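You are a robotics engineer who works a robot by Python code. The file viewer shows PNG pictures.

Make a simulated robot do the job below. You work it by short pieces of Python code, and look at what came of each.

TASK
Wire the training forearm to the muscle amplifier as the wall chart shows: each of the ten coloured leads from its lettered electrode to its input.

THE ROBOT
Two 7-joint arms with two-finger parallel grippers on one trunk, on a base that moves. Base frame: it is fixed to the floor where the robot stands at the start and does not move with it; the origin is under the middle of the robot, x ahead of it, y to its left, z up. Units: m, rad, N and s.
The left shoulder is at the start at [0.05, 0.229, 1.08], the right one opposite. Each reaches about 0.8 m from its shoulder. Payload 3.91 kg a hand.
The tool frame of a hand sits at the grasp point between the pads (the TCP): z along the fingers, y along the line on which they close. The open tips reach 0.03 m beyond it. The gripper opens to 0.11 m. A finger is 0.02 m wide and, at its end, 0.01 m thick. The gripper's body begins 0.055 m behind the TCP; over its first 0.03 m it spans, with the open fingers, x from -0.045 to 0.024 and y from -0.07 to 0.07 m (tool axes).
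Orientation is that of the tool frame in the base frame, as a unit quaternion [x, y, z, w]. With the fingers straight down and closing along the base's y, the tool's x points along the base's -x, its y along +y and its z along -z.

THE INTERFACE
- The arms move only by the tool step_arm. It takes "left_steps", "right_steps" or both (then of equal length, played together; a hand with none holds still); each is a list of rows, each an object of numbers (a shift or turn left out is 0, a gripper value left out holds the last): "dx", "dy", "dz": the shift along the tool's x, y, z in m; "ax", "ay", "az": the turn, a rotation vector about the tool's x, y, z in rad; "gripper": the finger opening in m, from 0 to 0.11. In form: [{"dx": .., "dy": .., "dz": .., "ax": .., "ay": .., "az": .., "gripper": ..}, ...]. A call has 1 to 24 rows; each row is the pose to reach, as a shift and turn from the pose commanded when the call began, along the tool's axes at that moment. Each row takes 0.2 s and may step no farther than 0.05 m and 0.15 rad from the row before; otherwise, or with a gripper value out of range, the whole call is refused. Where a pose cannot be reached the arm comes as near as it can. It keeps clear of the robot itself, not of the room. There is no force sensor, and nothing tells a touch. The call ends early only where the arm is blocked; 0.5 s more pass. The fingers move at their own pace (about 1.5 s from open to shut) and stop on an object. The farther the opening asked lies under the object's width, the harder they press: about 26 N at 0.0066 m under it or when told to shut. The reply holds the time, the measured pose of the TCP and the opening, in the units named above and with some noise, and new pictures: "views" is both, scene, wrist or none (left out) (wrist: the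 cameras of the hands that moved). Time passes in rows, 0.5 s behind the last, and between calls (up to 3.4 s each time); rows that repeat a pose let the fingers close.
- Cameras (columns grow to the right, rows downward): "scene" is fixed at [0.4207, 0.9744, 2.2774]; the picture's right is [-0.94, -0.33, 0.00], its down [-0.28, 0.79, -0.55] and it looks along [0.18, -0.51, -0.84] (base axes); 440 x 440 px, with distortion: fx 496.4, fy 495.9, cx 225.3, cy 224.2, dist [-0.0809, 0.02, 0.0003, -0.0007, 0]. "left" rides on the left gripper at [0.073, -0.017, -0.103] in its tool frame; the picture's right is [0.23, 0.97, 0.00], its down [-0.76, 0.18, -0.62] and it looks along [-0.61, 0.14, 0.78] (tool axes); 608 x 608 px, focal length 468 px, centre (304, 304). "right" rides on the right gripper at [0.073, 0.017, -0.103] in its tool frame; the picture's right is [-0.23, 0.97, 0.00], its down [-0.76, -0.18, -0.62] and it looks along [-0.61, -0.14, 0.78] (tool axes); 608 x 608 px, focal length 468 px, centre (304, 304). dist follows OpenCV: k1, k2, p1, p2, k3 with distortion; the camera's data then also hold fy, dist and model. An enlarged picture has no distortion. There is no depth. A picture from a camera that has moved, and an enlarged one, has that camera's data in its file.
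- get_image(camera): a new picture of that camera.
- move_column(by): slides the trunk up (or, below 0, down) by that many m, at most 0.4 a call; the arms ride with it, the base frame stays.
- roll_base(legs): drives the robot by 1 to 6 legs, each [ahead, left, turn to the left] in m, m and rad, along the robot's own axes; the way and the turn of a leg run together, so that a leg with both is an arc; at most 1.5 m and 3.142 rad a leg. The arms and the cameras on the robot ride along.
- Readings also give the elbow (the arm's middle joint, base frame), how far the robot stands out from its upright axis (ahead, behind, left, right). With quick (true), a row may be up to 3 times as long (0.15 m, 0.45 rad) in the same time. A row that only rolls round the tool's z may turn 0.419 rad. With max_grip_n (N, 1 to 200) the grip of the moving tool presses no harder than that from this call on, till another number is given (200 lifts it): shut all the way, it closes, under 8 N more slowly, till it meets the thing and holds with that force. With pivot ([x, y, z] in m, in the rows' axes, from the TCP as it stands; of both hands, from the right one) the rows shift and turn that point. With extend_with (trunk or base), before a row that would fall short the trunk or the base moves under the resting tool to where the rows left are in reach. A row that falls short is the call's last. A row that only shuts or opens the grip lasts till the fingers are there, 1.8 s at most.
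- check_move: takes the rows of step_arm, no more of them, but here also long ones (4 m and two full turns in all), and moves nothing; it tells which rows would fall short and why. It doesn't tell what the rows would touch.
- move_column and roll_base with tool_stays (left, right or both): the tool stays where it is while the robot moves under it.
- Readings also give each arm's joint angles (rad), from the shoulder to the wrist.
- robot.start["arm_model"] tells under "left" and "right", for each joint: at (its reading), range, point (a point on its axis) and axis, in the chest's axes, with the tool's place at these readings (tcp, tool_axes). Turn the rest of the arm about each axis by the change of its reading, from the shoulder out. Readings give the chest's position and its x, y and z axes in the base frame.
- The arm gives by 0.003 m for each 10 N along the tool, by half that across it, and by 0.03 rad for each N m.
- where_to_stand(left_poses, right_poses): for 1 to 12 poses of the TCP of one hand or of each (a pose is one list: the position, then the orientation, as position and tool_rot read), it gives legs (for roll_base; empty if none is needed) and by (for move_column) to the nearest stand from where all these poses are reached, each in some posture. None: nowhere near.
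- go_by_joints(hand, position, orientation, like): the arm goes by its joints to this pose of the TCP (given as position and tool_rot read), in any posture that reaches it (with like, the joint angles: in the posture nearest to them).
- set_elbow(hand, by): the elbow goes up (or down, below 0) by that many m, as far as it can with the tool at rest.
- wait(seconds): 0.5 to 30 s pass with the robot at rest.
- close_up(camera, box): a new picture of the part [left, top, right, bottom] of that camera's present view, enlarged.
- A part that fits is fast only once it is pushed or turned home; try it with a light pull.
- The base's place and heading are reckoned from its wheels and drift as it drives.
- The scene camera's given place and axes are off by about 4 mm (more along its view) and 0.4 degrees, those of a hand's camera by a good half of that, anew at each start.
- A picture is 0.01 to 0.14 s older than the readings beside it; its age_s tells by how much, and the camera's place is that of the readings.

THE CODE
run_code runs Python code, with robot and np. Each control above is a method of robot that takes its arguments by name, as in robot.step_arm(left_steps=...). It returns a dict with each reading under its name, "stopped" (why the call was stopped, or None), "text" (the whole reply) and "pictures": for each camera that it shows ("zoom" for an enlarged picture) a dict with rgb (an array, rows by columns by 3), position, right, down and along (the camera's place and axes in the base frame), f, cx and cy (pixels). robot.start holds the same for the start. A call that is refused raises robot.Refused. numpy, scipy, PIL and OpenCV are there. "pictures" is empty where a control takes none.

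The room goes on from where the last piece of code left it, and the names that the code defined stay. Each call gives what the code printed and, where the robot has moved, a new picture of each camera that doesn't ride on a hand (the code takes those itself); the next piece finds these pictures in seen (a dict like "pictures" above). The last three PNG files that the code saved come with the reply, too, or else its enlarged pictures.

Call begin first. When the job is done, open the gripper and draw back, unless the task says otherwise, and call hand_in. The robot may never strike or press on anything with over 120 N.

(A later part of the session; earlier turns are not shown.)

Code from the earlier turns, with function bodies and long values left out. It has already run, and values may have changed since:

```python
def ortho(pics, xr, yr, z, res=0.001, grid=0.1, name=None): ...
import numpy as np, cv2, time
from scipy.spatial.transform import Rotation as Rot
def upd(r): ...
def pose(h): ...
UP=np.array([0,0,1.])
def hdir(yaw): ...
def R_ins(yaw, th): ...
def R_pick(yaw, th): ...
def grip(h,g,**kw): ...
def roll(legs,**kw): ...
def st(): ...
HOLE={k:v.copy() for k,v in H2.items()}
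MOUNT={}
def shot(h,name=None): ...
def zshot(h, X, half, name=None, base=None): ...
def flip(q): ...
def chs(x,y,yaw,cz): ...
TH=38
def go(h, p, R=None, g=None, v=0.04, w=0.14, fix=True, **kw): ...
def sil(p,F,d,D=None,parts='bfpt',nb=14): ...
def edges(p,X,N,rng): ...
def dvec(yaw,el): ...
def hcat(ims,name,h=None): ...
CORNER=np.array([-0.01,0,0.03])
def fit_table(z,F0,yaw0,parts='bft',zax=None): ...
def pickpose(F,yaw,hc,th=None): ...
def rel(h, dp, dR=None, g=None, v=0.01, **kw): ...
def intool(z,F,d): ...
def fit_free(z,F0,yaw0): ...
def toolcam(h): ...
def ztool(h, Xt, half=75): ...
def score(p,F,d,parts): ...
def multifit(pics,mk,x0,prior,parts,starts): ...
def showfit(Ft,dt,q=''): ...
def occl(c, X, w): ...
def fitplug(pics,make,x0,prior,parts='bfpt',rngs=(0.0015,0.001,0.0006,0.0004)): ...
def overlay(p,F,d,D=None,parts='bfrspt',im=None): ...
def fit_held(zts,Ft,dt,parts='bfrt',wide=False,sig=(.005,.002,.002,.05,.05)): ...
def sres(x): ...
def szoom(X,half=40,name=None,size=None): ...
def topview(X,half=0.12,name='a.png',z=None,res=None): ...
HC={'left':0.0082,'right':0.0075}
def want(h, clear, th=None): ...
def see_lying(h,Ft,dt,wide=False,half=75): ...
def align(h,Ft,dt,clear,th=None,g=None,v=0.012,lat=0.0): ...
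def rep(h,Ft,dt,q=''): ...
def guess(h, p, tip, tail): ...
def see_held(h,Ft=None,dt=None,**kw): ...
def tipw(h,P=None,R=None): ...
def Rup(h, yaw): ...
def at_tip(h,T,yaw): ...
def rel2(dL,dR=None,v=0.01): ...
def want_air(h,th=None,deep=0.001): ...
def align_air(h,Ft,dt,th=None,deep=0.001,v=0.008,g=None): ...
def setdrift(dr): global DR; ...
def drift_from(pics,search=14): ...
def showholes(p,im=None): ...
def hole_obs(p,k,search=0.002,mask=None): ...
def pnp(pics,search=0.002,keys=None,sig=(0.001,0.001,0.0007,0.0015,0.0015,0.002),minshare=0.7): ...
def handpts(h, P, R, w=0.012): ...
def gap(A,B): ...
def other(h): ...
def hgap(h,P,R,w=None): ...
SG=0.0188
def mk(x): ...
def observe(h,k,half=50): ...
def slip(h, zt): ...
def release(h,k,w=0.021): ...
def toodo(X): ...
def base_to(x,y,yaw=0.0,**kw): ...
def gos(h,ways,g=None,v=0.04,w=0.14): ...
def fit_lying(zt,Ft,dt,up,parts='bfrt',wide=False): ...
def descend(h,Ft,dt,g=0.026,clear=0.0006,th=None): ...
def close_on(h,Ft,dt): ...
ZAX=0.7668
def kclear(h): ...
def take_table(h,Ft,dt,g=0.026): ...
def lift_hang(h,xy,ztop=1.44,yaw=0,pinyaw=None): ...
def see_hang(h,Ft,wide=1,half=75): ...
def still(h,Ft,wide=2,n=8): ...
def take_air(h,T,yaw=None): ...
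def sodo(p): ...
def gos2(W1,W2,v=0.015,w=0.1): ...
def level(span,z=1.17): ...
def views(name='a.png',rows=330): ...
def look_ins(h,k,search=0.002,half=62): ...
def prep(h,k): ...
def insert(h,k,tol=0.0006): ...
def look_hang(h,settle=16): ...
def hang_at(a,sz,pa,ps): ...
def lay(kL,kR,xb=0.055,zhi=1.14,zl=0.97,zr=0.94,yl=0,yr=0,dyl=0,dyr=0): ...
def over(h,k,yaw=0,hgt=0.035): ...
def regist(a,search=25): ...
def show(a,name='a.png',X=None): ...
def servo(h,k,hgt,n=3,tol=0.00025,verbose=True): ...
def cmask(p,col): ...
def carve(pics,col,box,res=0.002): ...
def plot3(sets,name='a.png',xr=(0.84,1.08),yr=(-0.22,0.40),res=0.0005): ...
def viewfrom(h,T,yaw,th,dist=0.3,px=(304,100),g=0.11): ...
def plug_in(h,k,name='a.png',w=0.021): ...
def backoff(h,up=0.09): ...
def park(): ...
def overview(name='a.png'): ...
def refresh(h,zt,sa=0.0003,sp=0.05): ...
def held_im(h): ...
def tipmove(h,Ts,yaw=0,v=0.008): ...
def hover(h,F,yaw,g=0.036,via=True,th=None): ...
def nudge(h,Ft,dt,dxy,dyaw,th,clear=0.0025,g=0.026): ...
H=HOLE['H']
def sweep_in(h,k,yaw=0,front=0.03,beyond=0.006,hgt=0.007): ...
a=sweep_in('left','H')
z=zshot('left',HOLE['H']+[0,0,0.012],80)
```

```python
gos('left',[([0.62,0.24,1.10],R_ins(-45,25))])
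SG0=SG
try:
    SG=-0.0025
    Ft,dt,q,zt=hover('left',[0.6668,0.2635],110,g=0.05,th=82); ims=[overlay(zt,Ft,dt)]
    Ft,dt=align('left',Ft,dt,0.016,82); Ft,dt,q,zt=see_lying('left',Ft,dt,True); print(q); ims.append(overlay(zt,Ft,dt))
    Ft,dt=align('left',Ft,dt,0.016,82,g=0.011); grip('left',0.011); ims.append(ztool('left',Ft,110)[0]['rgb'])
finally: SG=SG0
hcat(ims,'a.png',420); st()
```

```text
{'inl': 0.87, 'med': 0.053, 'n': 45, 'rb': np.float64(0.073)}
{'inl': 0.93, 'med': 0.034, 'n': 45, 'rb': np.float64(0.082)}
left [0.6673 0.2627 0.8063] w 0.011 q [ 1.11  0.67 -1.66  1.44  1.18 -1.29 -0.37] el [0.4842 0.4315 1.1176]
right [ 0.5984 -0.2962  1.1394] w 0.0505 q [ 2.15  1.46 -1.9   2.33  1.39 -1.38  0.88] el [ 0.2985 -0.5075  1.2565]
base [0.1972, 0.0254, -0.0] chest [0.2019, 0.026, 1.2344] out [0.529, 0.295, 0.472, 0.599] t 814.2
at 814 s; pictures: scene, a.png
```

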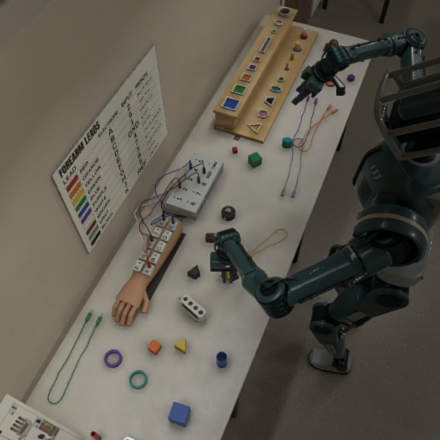

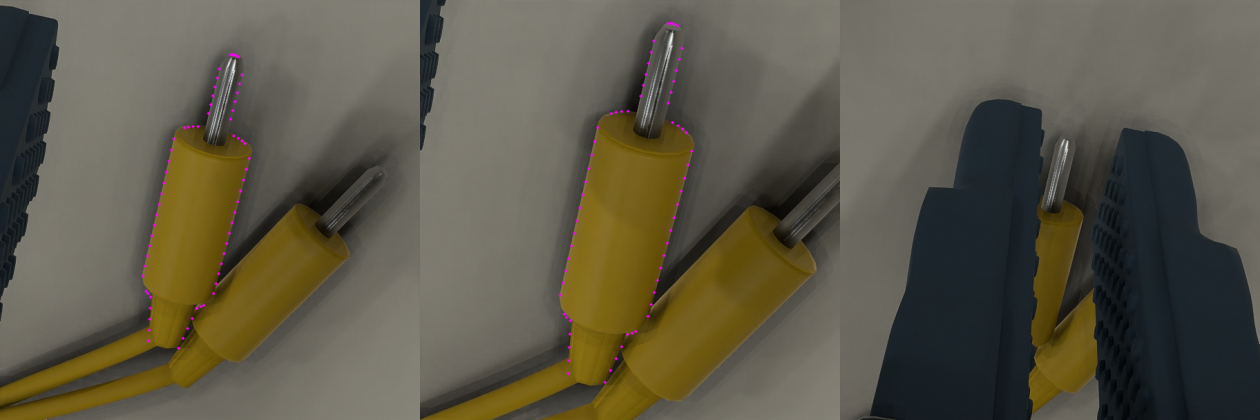

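```python
rel('left',[0,0,-0.014],v=0.005); print(kclear('left')); print(grip('left',0.0015))
rel('left',[-0.035,0.012,0.0005],Rot.from_euler('z',-20,degrees=True).as_matrix(),v=0.005); grip('left',0.016); rel('left',[0,0,0.06],g=0.04)
a=shot('left','a.png')
```

```text
0.0023148798347467636
0.0019
at 820 s; pictures: scene, a.png
```

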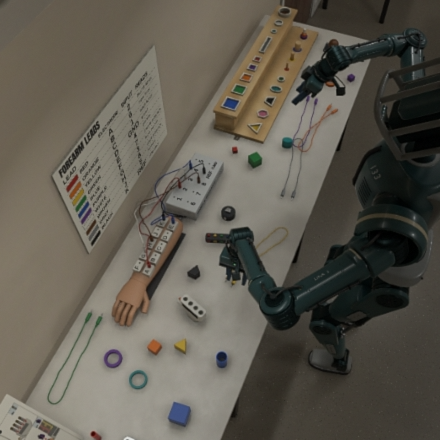

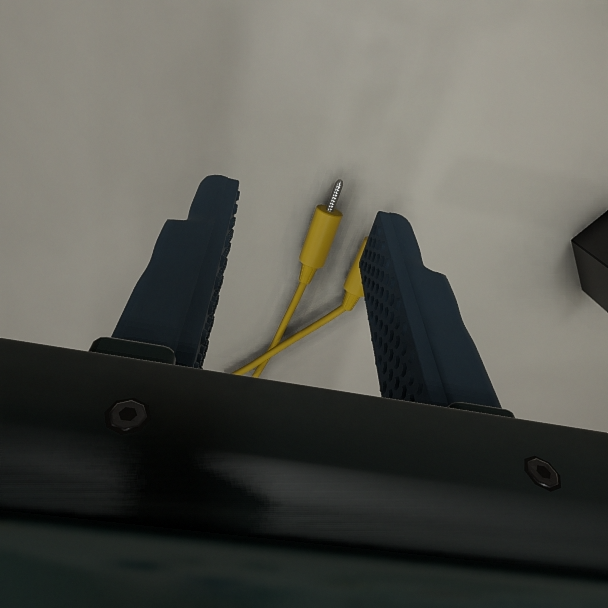

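```python
grip('left',0.1); a=shot('left'); z=zshot('left',(330,260),110); ortho([z],[0.58,0.70],[0.19,0.31],ZAX,res=0.0002,grid=0.02,name='a.png')
```

```text
at 821 s; pictures: scene, a.png
```

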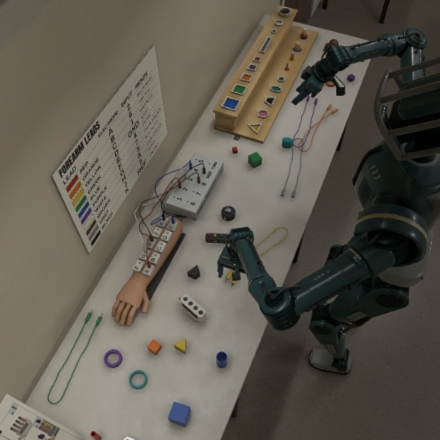

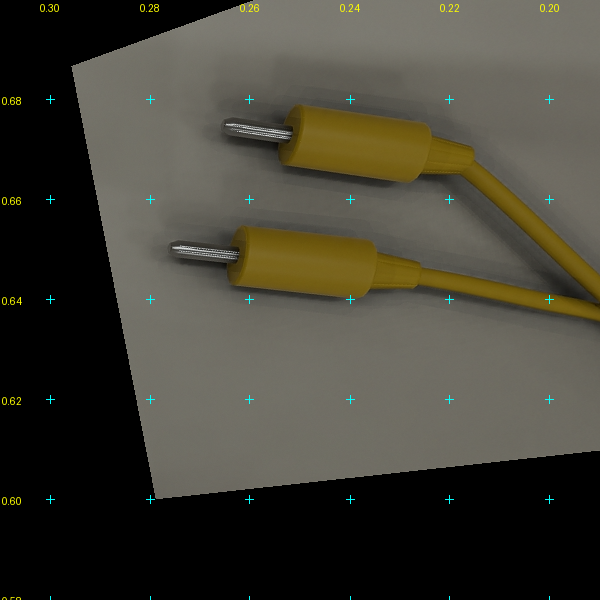

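```python
P,R=pose('left'); F=np.array([0.649,0.2625,ZAX]); Ft,dt=R.T@(F-P),R.T@hdir(84)
Ft,dt=align('left',Ft,dt,0.03,TH,g=0.026,v=0.02); Ft,dt,q,zt=see_lying('left',Ft,dt,2); rep('left',Ft,dt,q); ims=[overlay(zt,Ft,dt)]
assert q['inl']>0.8
Ft,dt=align('left',Ft,dt,0.014,lat=0.005); Ft,dt,q,zt=see_lying('left',Ft,dt,True); rep('left',Ft,dt,q); assert q['inl']>0.8
Ft,dt=align('left',Ft,dt,0.003,lat=0.005,v=0.005); Ft,dt,q,zt=see_lying('left',Ft,dt,True); rep('left',Ft,dt,q); ims.append(overlay(zt,Ft,dt))
Ft,dt=align('left',Ft,dt,0.003,lat=-0.003,v=0.002); Ft,dt,q,zt=see_lying('left',Ft,dt,True); rep('left',Ft,dt,q); ims.append(overlay(zt,Ft,dt))
hcat(ims,'a.png',400)
```

```text
clear 32.53 along 4.78 lat -4.03 yaw 0.18 {'inl': 1.0, 'med': 0.025, 'n': 30, 'rb': np.float64(-0.009)}
clear 13.28 along -1.11 lat 5.55 yaw 0.02 {'inl': 1.0, 'med': 0.064, 'n': 45, 'rb': np.float64(0.116)}
clear 3.09 along 0.22 lat 5.17 yaw -0.05 {'inl': 0.98, 'med': 0.073, 'n': 45, 'rb': np.float64(0.112)}
clear 2.75 along 0.42 lat -3.04 yaw 0.28 {'inl': 1.0, 'med': 0.031, 'n': 45, 'rb': np.float64(0.044)}
at 826 s; pictures: scene, a.png
```

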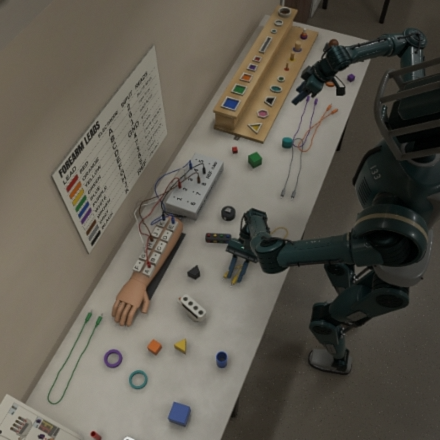

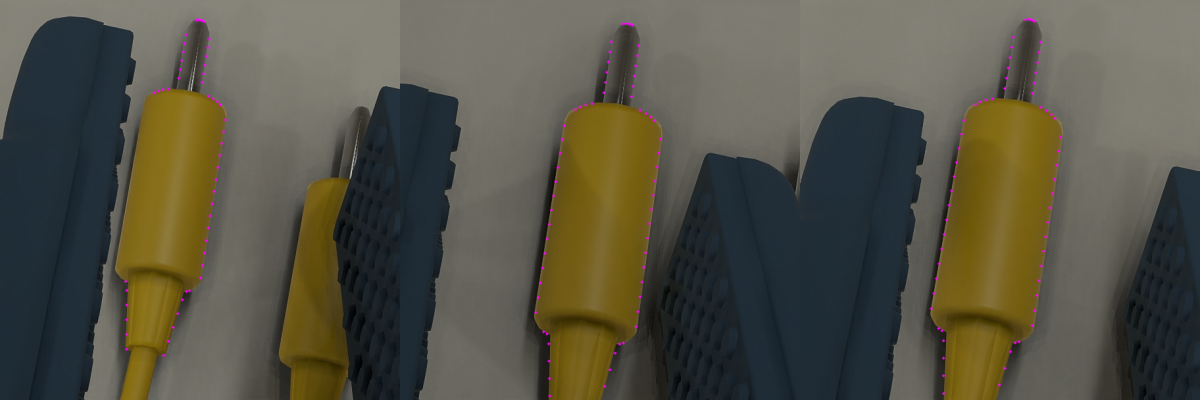

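```python
def take_table(h,Ft,dt,g=0.026,low=False):
    if not low:
        Ft,dt=align(h,Ft,dt,0.014,g=g); Ft,dt,q,zt=see_lying(h,Ft,dt,True)
        if q['inl']<0.75: hcat([overlay(zt,Ft,dt)],'a.png'); raise RuntimeError('poor fit')
    Ft,dt=align(h,Ft,dt,0.0025); up=want(h,0)[2]; last=None
    for i in range(7):
        Ft,dt,q,zt=see_lying(h,Ft,dt)
        if q['inl']<0.75: hcat([overlay(zt,Ft,dt)],'a.png'); raise RuntimeError('poor fit')
        hg=(Ft-CORNER)@up
        if last is not None and hg-last<0.0006: break
        if i==6: raise RuntimeError('no touch')
        last=hg; rel(h,[0,0,-0.0015]); Ft=Ft+0.001*up
    c=MOUNT[h][0]; k=(HC[h]+(CORNER-c)@up)/((Ft-c)@up); print('depth scale',round(k,4),'kin',round(kclear(h)*1000,1))
    assert abs(k-1)<0.016
    rel(h,[0,0,0.0016]); Ft,dt,q,zt=see_lying(h,Ft,dt); Ft=c+(Ft-c)*k; rep(h,Ft,dt,q)
    close_on(h,Ft,dt); rel(h,[0,0,0.03]); return [overlay(zt,Ft,dt),held_im(h)]
ims=take_table('left',Ft,dt,low=True); hcat(ims,'b.png',300)
lift_hang('left',np.array([0.62,0.23])); base_to(0.17,0.06,tool_stays='left'); a,sz=look_hang('right'); st()
```

```text
depth scale 0.9916 kin -0.9
clear -0.10 along -0.92 lat 0.05 yaw -0.24 {'inl': 1.0, 'med': 0.029, 'n': 45, 'rb': np.float64(0.049)}
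width 0.0104
left refresh ax 0.23 lat -0.08 side 0.03 pivot -0.37 {'inl': 1.0, 'med': 0.022, 'n': 31}
left [0.6032 0.2308 1.4903] w 0.0103 q [ 2.5   0.57 -1.46  1.42  1.77 -1.87  0.9 ] el [0.3877 0.4418 1.4506]
right [0.5246 0.1763 0.9809] w 0.0997 q [ 1.61 -0.07 -1.94  1.98  0.78 -1.32  1.83] el [ 0.5299 -0.1303  1.2366]
base [0.1766, 0.0634, 0.0] chest [0.1762, 0.062, 1.2315] out [0.452, 0.295, 0.447, 0.295] t 861.1
at 861 s; pictures: scene, b.png, a.png
```

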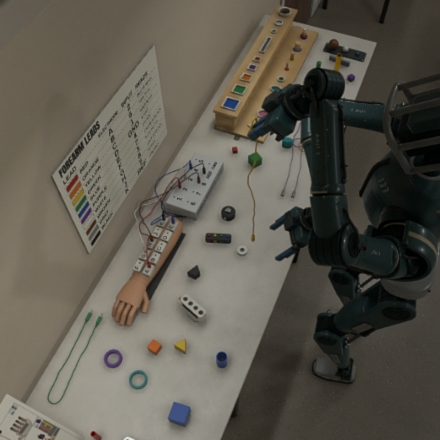

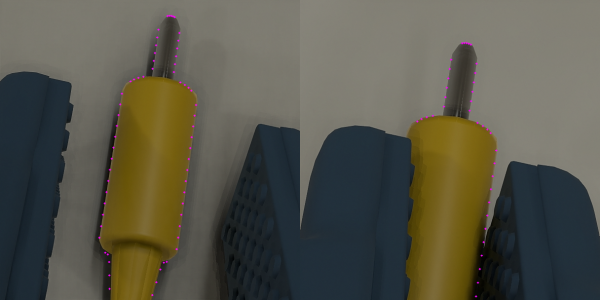

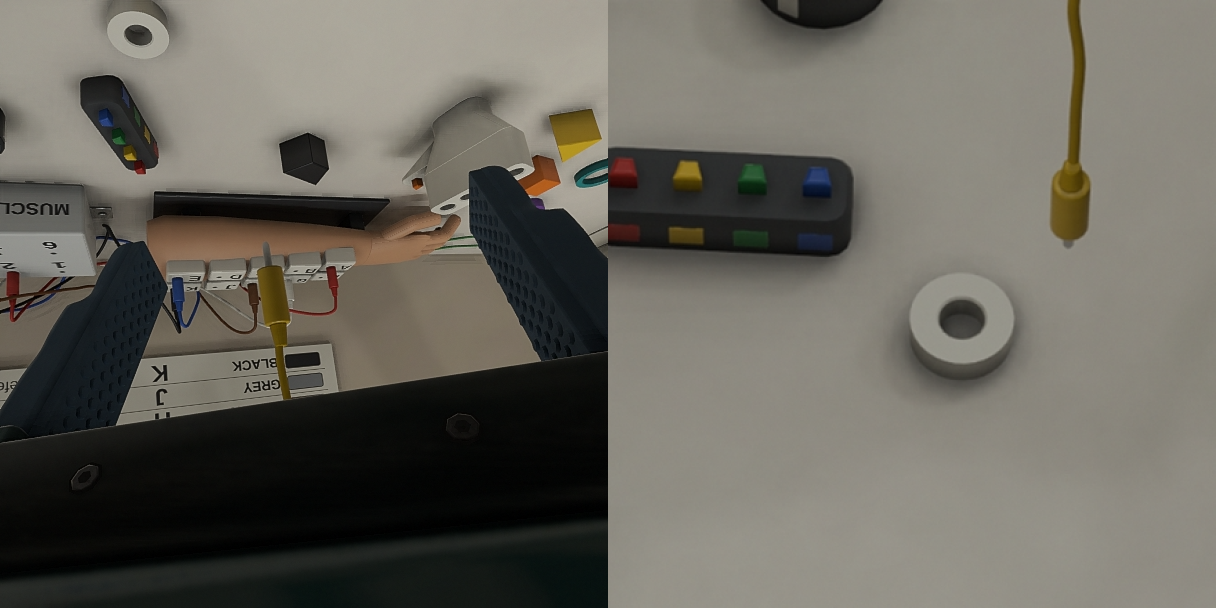

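```python
T=hang_at(a,sz,(266,243),(1068,248))
ims=take_air('right',T); hcat(ims,'b.png',300)
level(0.28,1.19); base_to(0.28,0.135)
lay('C','1',zhi=1.17,xb=0.06,dyl=0.03,dyr=-0.02,zl=0.98,zr=0.96)
H=HOLE['1']; T=tipw('right'); tipmove('right',[[H[0]-0.04,H[1],T[2]],H+[-0.04,0,0.04]],v=0.012); a=shot('right'); regist(a,18); show(a)
```

```text
[0.6104 0.1854 0.9306] [0.0003, 0.0003]
poor {'inl': 0.58, 'med': 0.084, 'n': 45, 'rb': 0.004}
poor {'inl': 0.6, 'med': 0.087, 'n': 45, 'rb': 0.044}
poor {'inl': 0.6, 'med': 0.114, 'n': 45, 'rb': 0.01}
poor {'inl': 0.6, 'med': 0.105, 'n': 45, 'rb': 0.029}
Traceback (most recent call last):
  File "code114", line 3, in <module>
    ims=take_air('right',T); hcat(ims,'b.png',300)
  File "code73", line 24, in take_air
    P,R=pose(h); Ft,dt,q,zt=still(h,R.T@(Fw-P)); ims=[overlay(zt,Ft,dt)]
                            ~~~~~^^^^^^^^^^^^^^
  File "code73", line 19, in still
    hcat([overlay(zt,F2,dt)],'a.png'); raise RuntimeError('not still / not found')
                                       ^^^^^^^^^^^^^^^^^^^^^^^^^^^^^^^^^^^^^^^^^^^
RuntimeError: not still / not found
at 883 s; pictures: scene, a.png
```

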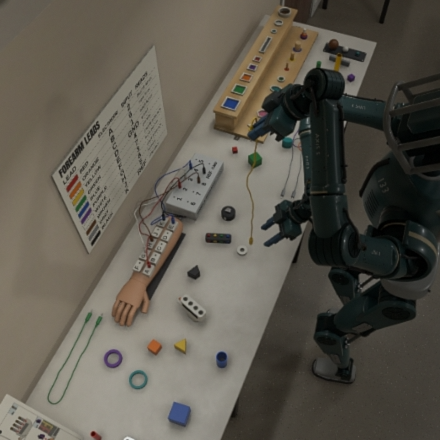

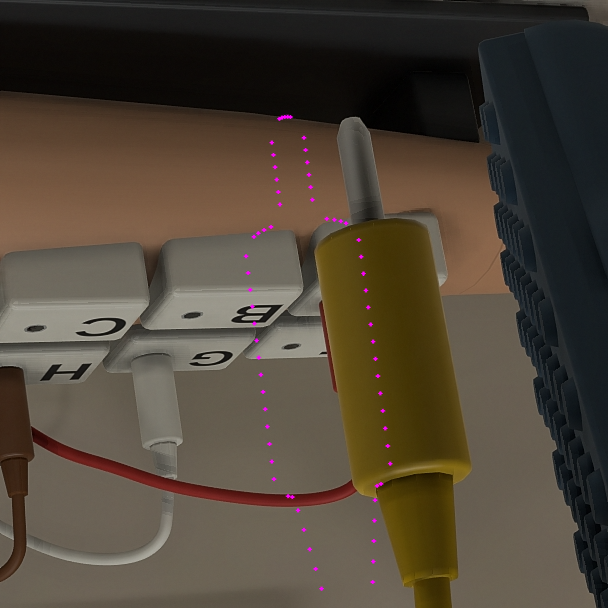

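```python
upd(robot.wait(seconds=6)); P,R=pose('right'); z,zt=ztool('right',R.T@(T+UP*0.0215-P),90); sz=szoom(T,20); hcat([z['rgb'],sz['rgb']],'a.png',608)
```

```text
at 889 s; pictures: scene, a.png
```

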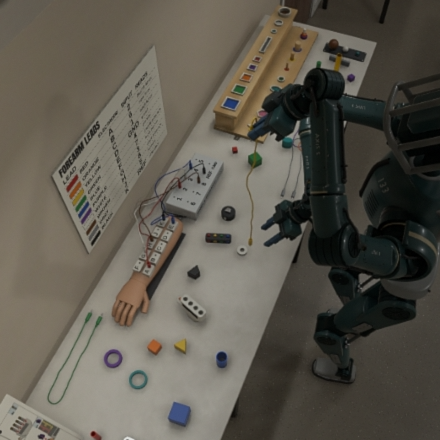

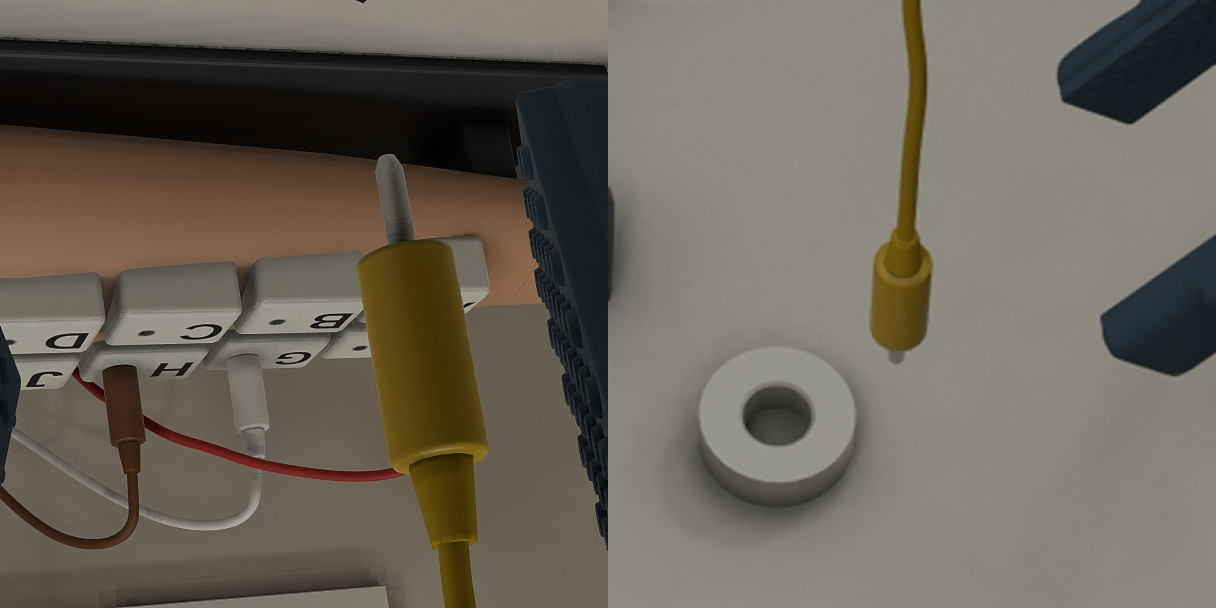

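```python
T=hang_at(z,sz,(388,155),(896,363))
ims=take_air('right',T); hcat(ims,'b.png',300)
level(0.28,1.19); base_to(0.28,0.135)
lay('C','1',zhi=1.17,xb=0.06,dyl=0.03,dyr=-0.02,zl=0.98,zr=0.96)
H=HOLE['1']; T=tipw('right'); tipmove('right',[[H[0]-0.04,H[1],T[2]],H+[-0.04,0,0.04]],v=0.012); a=shot('right'); regist(a,18); show(a)
```

```text
[0.6145 0.2002 0.9298] [0.0001, 0.0001]
F [-22.11  -0.95  62.38] theta 38.13 side -0.34 tip [-13.77  -1.03  73.  ] {'inl': 0.96, 'med': 0.054, 'n': 45, 'rb': 0.039}
F [ 7.23  0.87 40.5 ] theta 38.02 side -0.40 tip [15.54  0.78 51.14] {'inl': 0.98, 'med': 0.06, 'n': 45, 'rb': 0.026}
width 0.0106
right refresh ax -0.08 lat -0.19 side -0.60 pivot 0.78 {'inl': 1.0, 'med': 0.096, 'n': 26}
drift [-0.0016 -0.012  -0.0048] ['1', '7'] rms 0.44
at 920 s; pictures: scene, b.png, a.png
```

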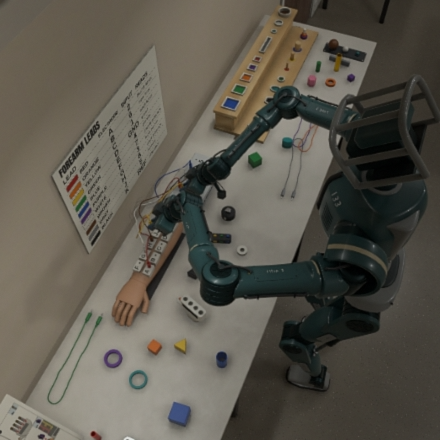

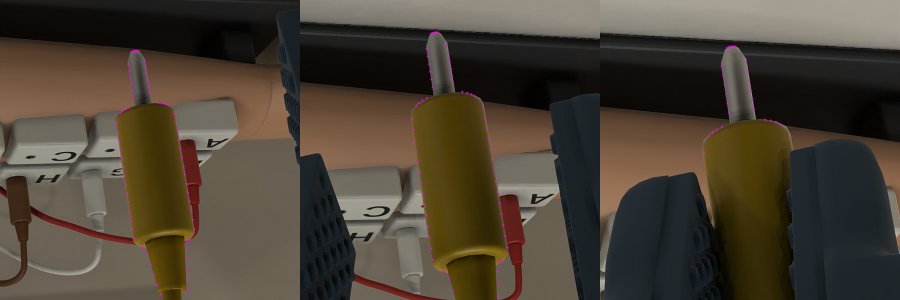

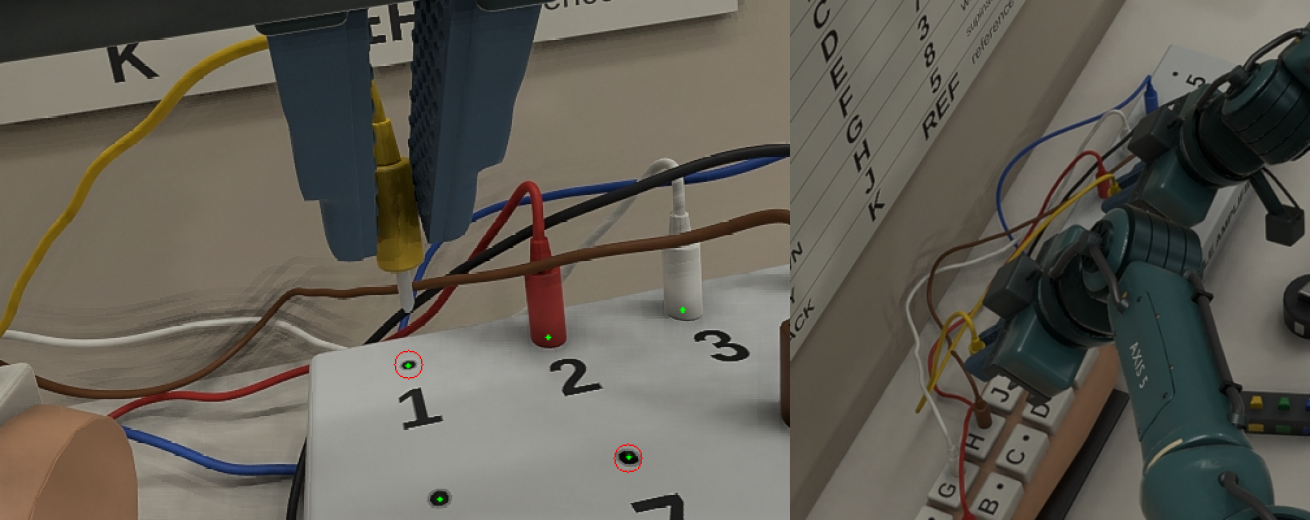

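```python
a=sweep_in('right','1',front=0.04,beyond=0.015,hgt=0.005); z=zshot('right',HOLE['1']+[0,0,0.012],80); hcat([showholes(a)[:330][::-1,::-1],z['rgb'][::-1,::-1]],'a.png',400)
```

```text
at 925 s; pictures: scene, a.png
```

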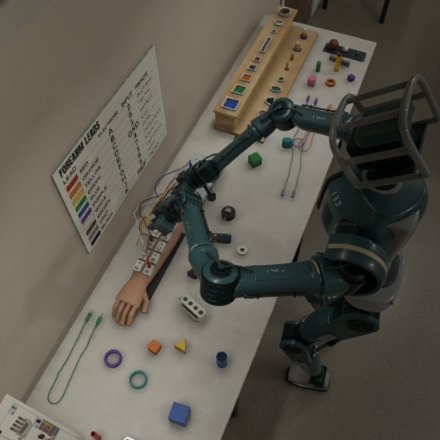

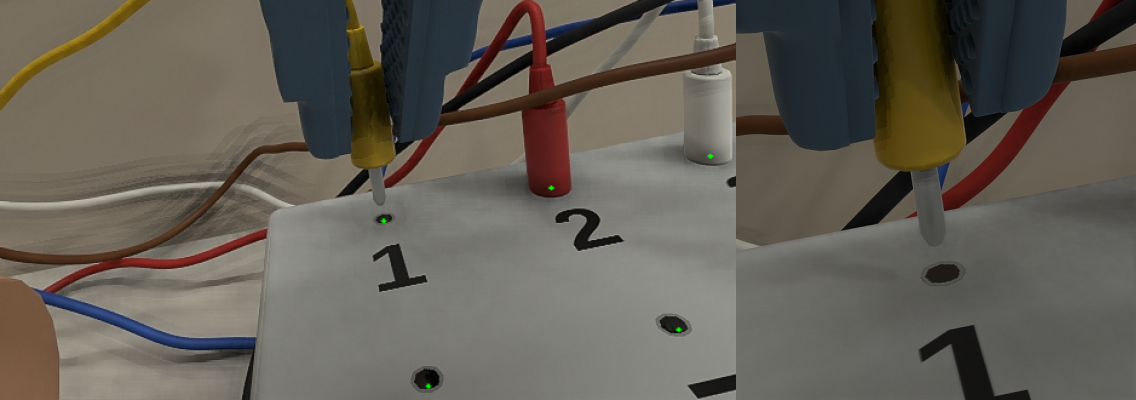

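```python
plug_in('right','1'); backoff('right'); go('right',[0.72,-0.15,1.08],R_ins(10,30))
H=HOLE['C']; T=tipw('left'); tipmove('left',[[H[0]-0.01,H[1],T[2]],H+[-0.01,0,0.04]],v=0.012); a=shot('left'); regist(a,14); show(a,'b.png')
```

```text
[-0.84  0.41  4.87] {'seen': ['1', '6', '7', '1z'], 'x': array([-2.05,  0.21,  0.47, -0.36, -0.47,  1.84]), 'rms': 0.028, 'rad': np.float64(2.22)}
right refresh ax 0.19 lat -0.17 side 0.19 pivot -0.61 {'inl': 1.0, 'med': 0.046, 'n': 26}
1 start [0.  0.4 2.5] | -3.0>-2.6 (0.8,0.1) n2 s0.0 | -8.0>-5.3 (1.1,-0.3) n2 s-0.1 | -13.0>-9.2 (1.1,-0.1) n2 s-0.1 | -16.0>-10.4 (1.1,-0.2) n2 s-0.1 | -19.0>-13.9 (1.3,-0.2) n2 s0.0 | -20.6>-14.8 (1.2,-0.2) n2 s-0.0 | -22.2>-14.8 (1.3,-0.2) n2 s-0.1 | pull -14.8
drift [-0.0013 -0.0131 -0.005 ] ['B', 'C', 'D', 'F', 'J'] rms 0.84
at 943 s; pictures: scene, a.png, b.png
```

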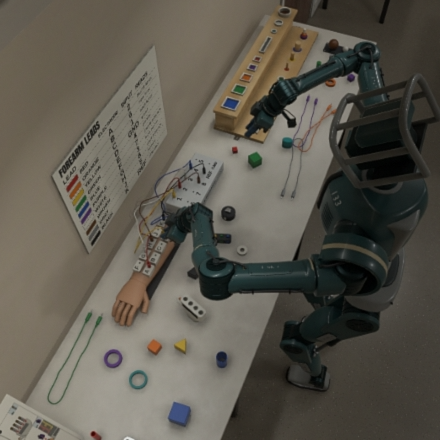

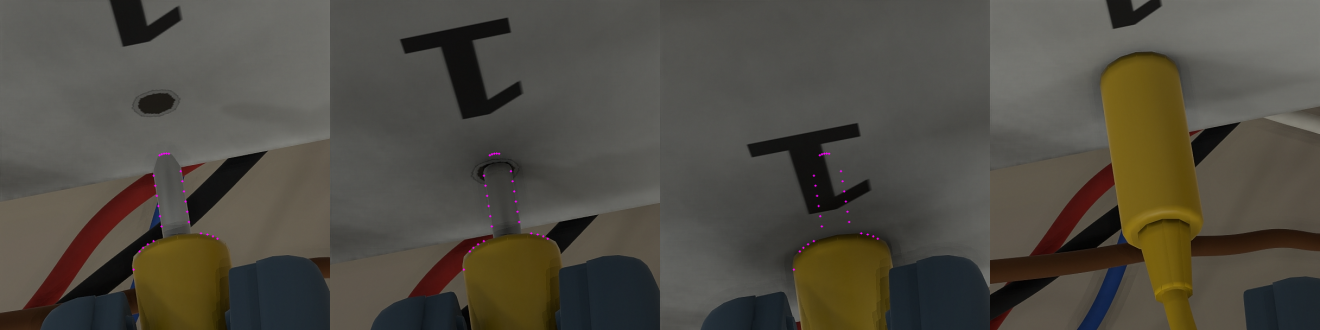

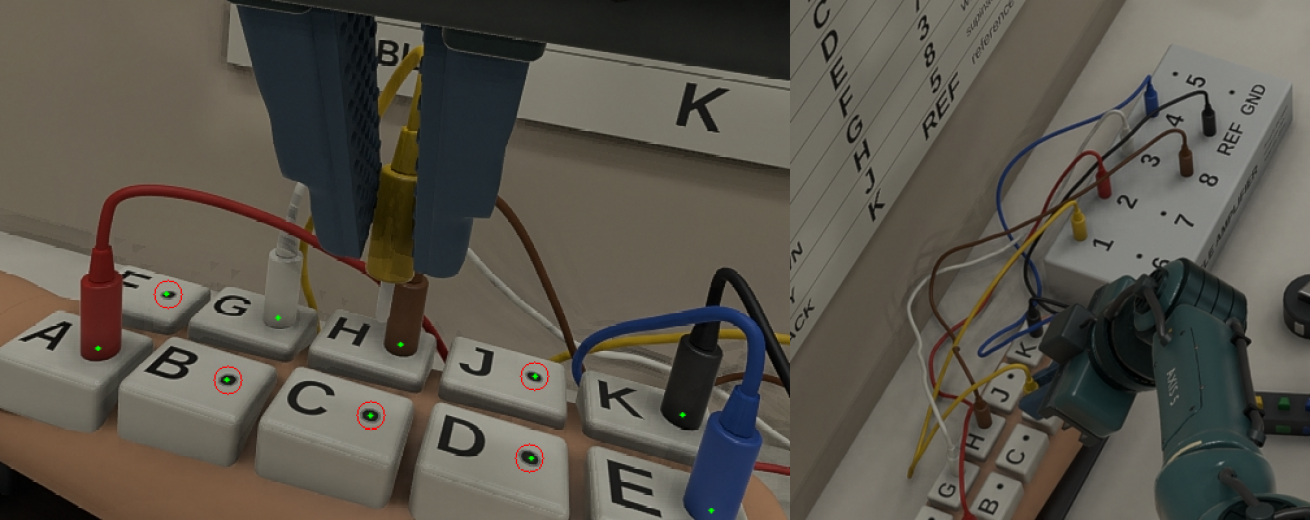

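```python
plug_in('left','C'); backoff('left'); park(); base_to(0.05,0.135); base_to(0.05,-0.15)
go('right',[0.30,-0.55,1.2],R_ins(0,30))
overview('b.png'); topview([0.56,-0.55],0.2,'c.png',res=0.0005)
```

```text
[-13.75  -1.4   39.52] {'seen': ['B', 'C', 'D', 'F', 'J'], 'x': array([-1.4 , -0.66,  1.09,  0.78, -0.52,  2.75]), 'rms': 0.03, 'rad': np.float64(2.22)}
left refresh ax 0.05 lat 0.01 side 0.94 pivot 0.66 {'inl': 0.97, 'med': 0.061, 'n': 31}
C start [ 0.5 -0.3  1.8] | -3.7>-3.2 (-0.4,-0.1) n4 s0.0 | -8.7>-7.3 (-0.4,-0.1) n4 s-0.1 | -11.7>-8.3 (-0.4,-0.1) n4 s-0.2 | -14.7>-9.3 (-0.3,-0.1) n4 s-0.1 | -17.7>-12.5 (0.0,-0.1) n4 s0.1 | -20.7>-13.9 (0.0,-0.1) n4 s0.1 | -22.3>-13.9 (0.1,-0.1) n4 s0.1 | pull -13.9
at 967 s; pictures: scene, a.png, b.png, c.png
```

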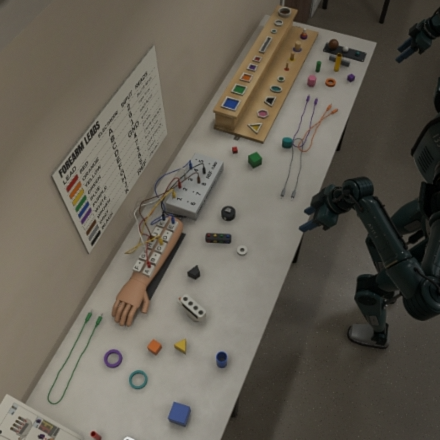

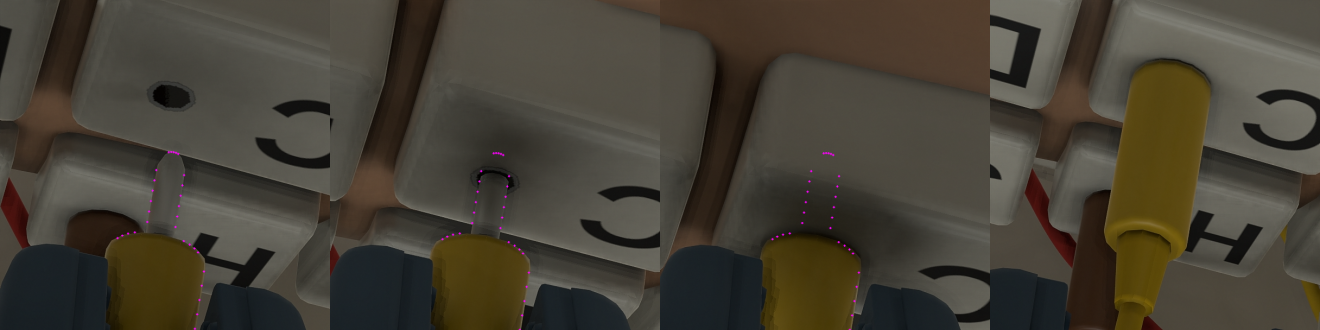

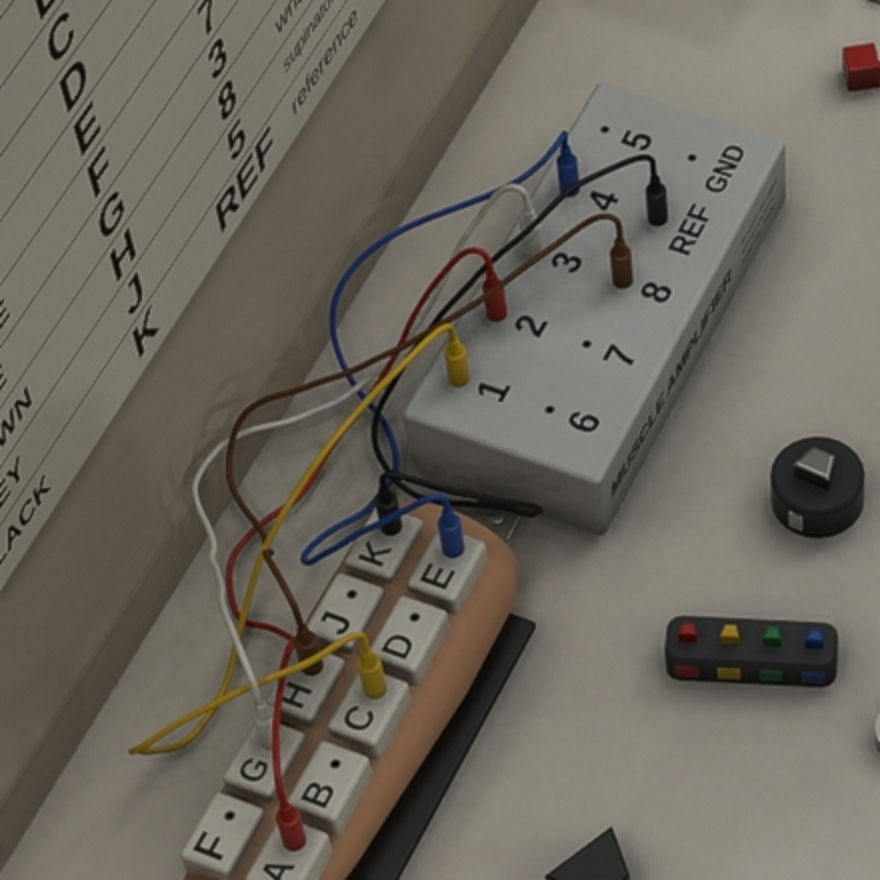

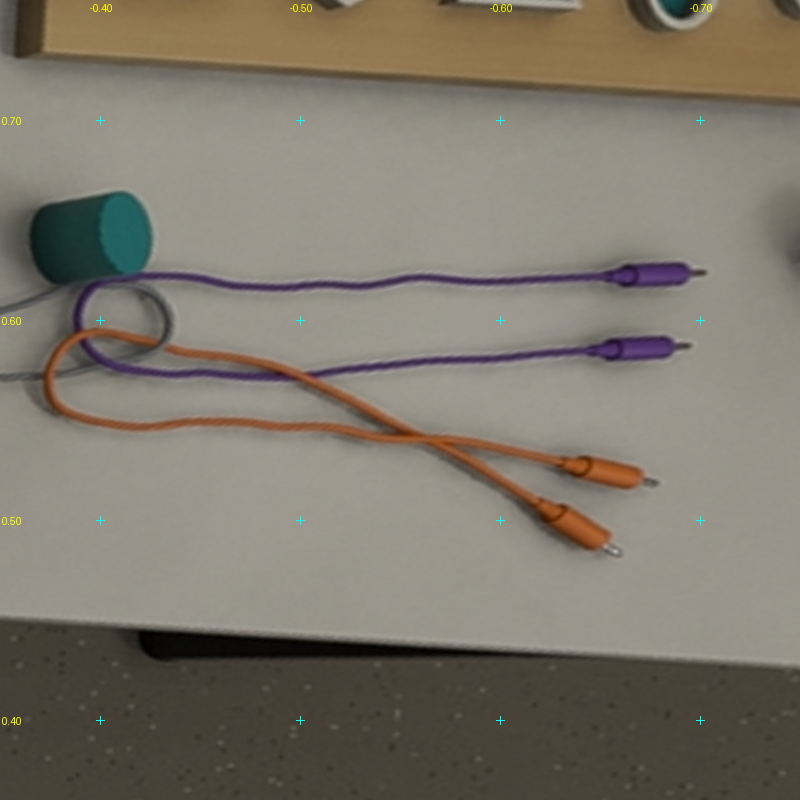

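```python
go('right',[0.45,-0.45,1.14],R_ins(0,30)); base_to(0.11,-0.41)
p=topview([0.52,-0.64],0.06,'b.png')
Ft,dt,q,zt=hover('right',[0.5215,-0.6665],-102); rep('right',Ft,dt); hcat([overlay(zt,Ft,dt),shot('right')['rgb']],'a.png',450); st()
```

```text
{'inl': 0.76, 'med': 0.076, 'n': 45, 'rb': np.float64(-0.084)}
Traceback (most recent call last):
  File "code120", line 4, in <module>
    Ft,dt,q,zt=hover('right',[0.5215,-0.6665],-102); rep('right',Ft,dt); hcat([overlay(zt,Ft,dt),shot('right')['rgb']],'a.png',450); st()
               ~~~~~^^^^^^^^^^^^^^^^^^^^^^^^^^^^^^^
  File "code102", line 7, in hover
    if q['inl']<0.8: hcat([overlay(zt,Ft,dt),shot(h)['rgb']],'a.png'); raise RuntimeError('poor fit at hover')
                                                                       ^^^^^^^^^^^^^^^^^^^^^^^^^^^^^^^^^^^^^^^
RuntimeError: poor fit at hover
at 976 s; pictures: scene, b.png, a.png
```

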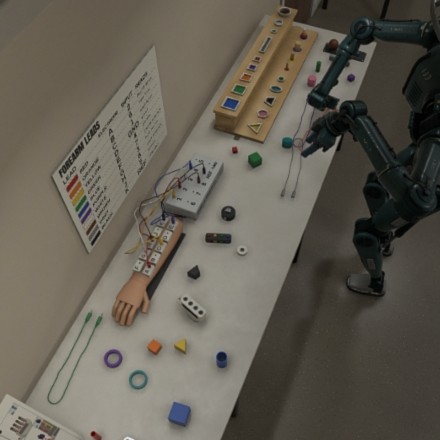

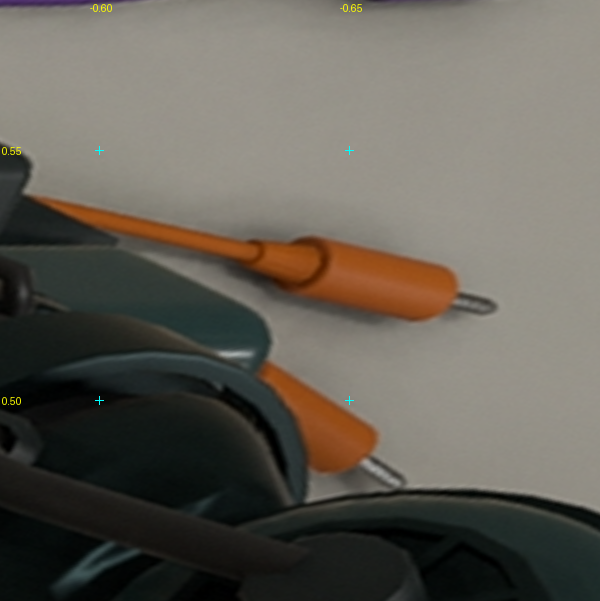

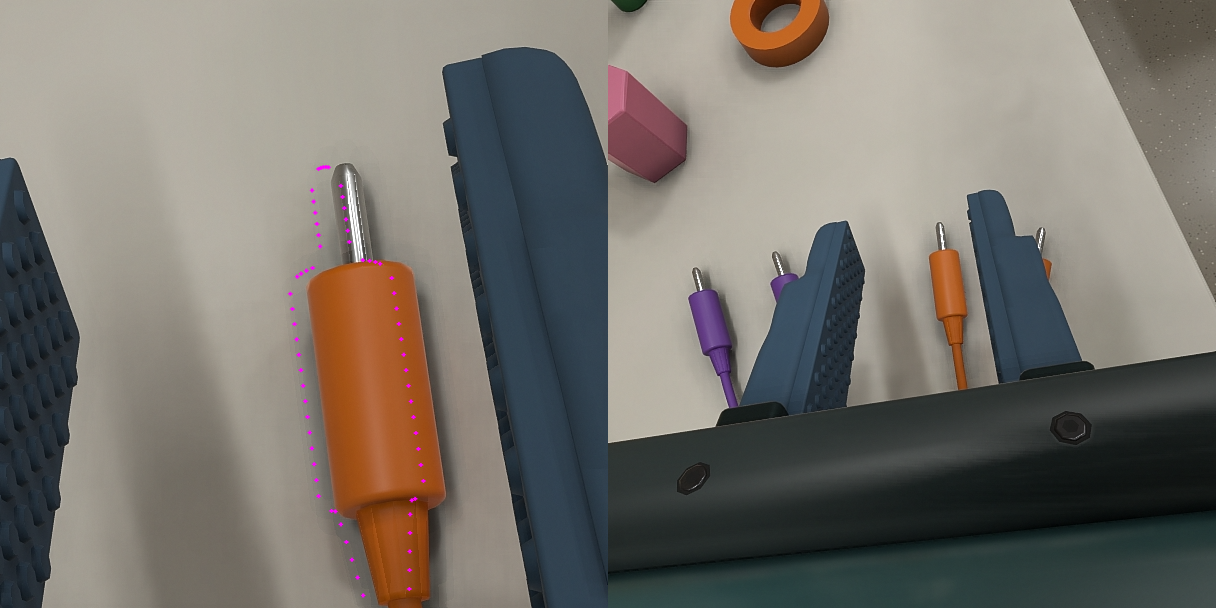

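```python
a=shot('right'); Ft,dt=guess('right',a,(940-608,222),(952-608,317)); Ft,dt,q,zt=see_lying('right',Ft,dt,True,85); rep('right',Ft,dt,q); assert q['inl']>0.85
ims=take_table('right',Ft,dt); hcat(ims,'b.png',300)
P,R=pose('right')
gos('right',[(P+[0,0.02,0.10],R_pick(-100,70)),([0.54,-0.55,1.0],R_ins(80,10)),at_tip('right',[0.55,-0.42,0.97],50)],v=0.015,w=0.1)
szoom([0.56,-0.48,0.8],45,'a.png',700); st()
```

```text
F [ 0.5125 -0.6661  0.7668] yaw -104.48698761370015
clear 36.98 along -7.50 lat 5.70 yaw 1.21 {'inl': 1.0, 'med': 0.037, 'n': 45, 'rb': np.float64(0.041)}
depth scale 0.9961 kin -0.1
clear 0.13 along 0.08 lat 0.44 yaw 0.11 {'inl': 1.0, 'med': 0.033, 'n': 45, 'rb': np.float64(0.045)}
width 0.0105
right refresh ax 0.29 lat -0.32 side -0.05 pivot 0.18 {'inl': 1.0, 'med': 0.015, 'n': 26}
left [ 0.5125 -0.0768  1.1419] w 0.0495 q [ 2.09  1.49 -1.8   2.3   1.41 -1.4   0.82] el [0.2026 0.1289 1.2475]
right [ 0.5367 -0.4337  1.0195] w 0.0104 q [ 1.48  0.67 -1.69  2.13  0.98 -0.94  0.76] el [ 0.4083 -0.8177  1.2047]
base [0.1083, -0.4106, -0.007] chest [0.11, -0.4084, 1.228] out [0.461, 0.295, 0.599, 0.468] t 987.0
at 987 s; pictures: scene, b.png, a.png
```

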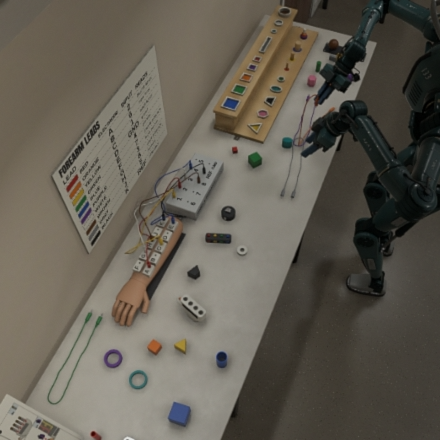

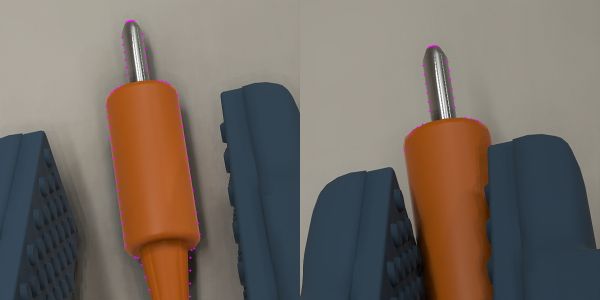

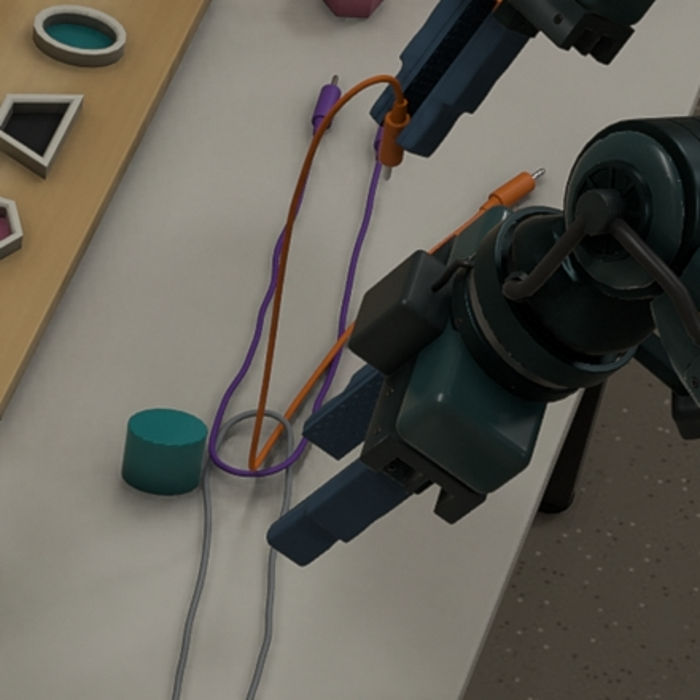

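```python
go('left',[0.42,-0.02,1.2],R_ins(0,30)); roll([[-0.02,0.3,0]],tool_stays='right'); ims=[]
for T in ([0.555,-0.33,0.92],[0.555,-0.21,0.89],[0.555,-0.10,0.88]):
    gos('right',[at_tip('right',T,30)],v=0.006); ims.append(szoom([0.56,-0.42,0.78],36)['rgb'])
hcat(ims,'a.png',440); st()
```

```text
left [0.4003 0.2752 1.1996] w 0.0495 q [ 2.23  1.8  -1.54  2.37  1.66 -1.71  0.58] el [0.1015 0.4219 1.195 ]
right [ 0.5378 -0.1087  0.9322] w 0.0104 q [ 1.19  0.46 -1.66  1.95  0.54 -1.15  1.18] el [ 0.4035 -0.4674  1.1194]
base [0.0894, -0.1149, -0.005] chest [0.0913, -0.1132, 1.2295] out [0.477, 0.295, 0.596, 0.405] t 1007.8
at 1008 s; pictures: scene, a.png
```

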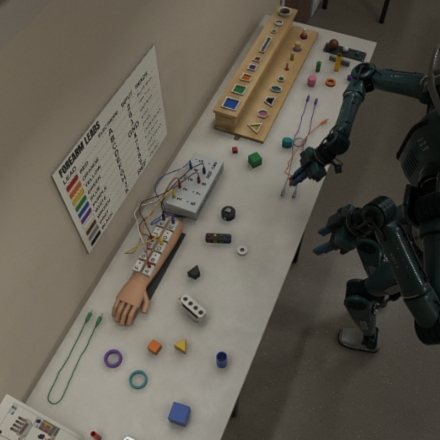

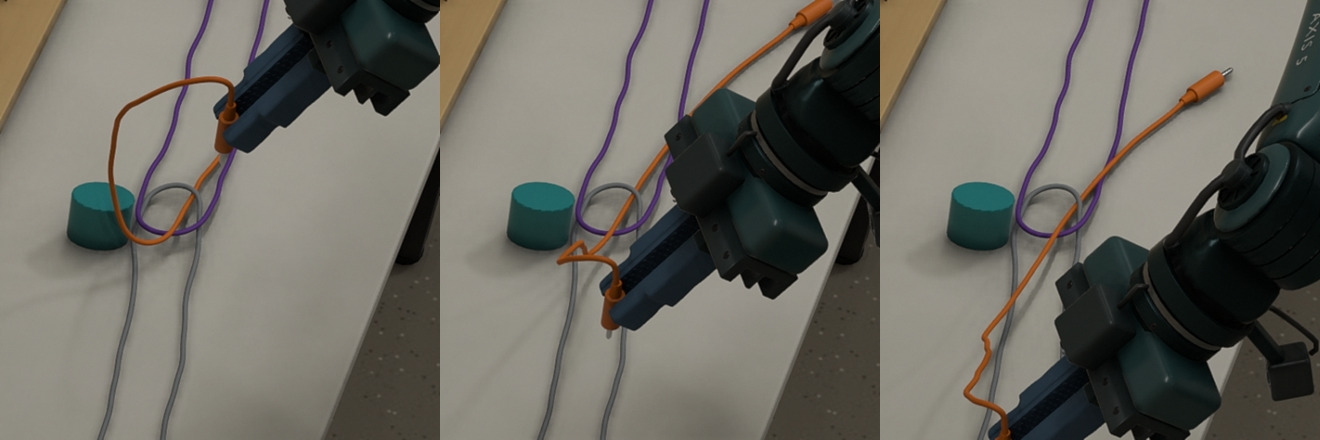

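```python
roll([[0,0.25,0]],tool_stays='right'); ims=[]
for T in ([0.555,0.02,0.88],[0.555,0.09,0.88],[0.555,0.17,0.89]):
    gos('right',[at_tip('right',T,20)],v=0.006); ims.append(szoom([0.56,-0.38,0.78],36)['rgb'])
hcat(ims,'a.png',440); st()
```

```text
left [0.4018 0.5248 1.1998] w 0.0495 q [ 2.23  1.8  -1.53  2.37  1.67 -1.72  0.58] el [0.1024 0.6703 1.1968]
right [0.5349 0.1643 0.9403] w 0.0105 q [ 1.17  0.33 -1.62  1.92  0.51 -1.35  1.33] el [ 0.4142 -0.172   1.1097]
base [0.0926, 0.1373, -0.01] chest [0.0932, 0.137, 1.2268] out [0.472, 0.295, 0.597, 0.361] t 1023.8
at 1024 s; pictures: scene, a.png
```

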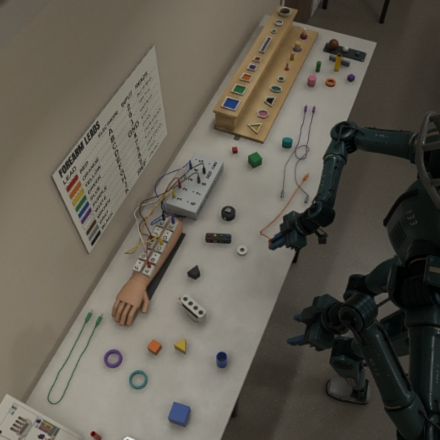

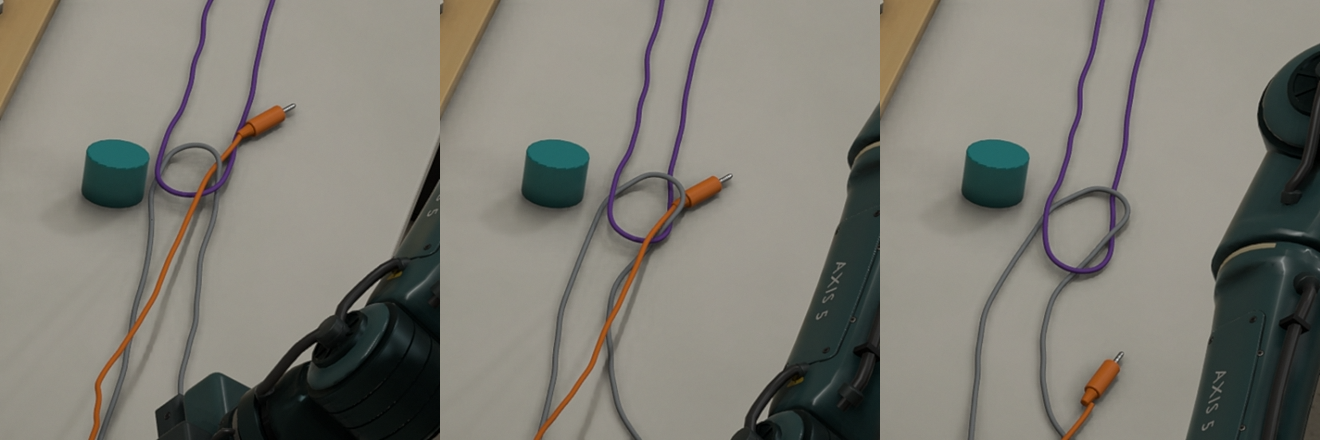

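```python
gos('right',[at_tip('right',[0.555,0.05,1.12],20),at_tip('right',[0.555,-0.10,1.28],10),at_tip('right',[0.555,-0.17,1.36],0),at_tip('right',[0.56,-0.17,1.44],0)],v=0.012)
roll([[0,-0.15,0]],tool_stays='right'); go('left',[0.46,0.15,1.05],R_ins(-20,35))
a,sz=look_hang('left',20); st()
```

```text
Traceback (most recent call last):
  File "code124", line 3, in <module>
    roll([[0,-0.15,0]],tool_stays='right'); go('left',[0.46,0.15,1.05],R_ins(-20,35))
                                            ~~^^^^^^^^^^^^^^^^^^^^^^^^^^^^^^^^^^^^^^^
  File "code23", line 7, in go
    if 'every row' not in c: raise RuntimeError(c)
                             ^^^^^^^^^^^^^^^^^^^^^
RuntimeError: left hand would fall short: row 1 (row 1: joint 4 at its end (1 is at the shoulder); short by 0.2 m and 0.262 rad; the last pose is in reach with the trunk moved by 0.05 m; with extend_with the robot looks for a place from which the rows are in reach)
at 1041 s; pictures: scene
```

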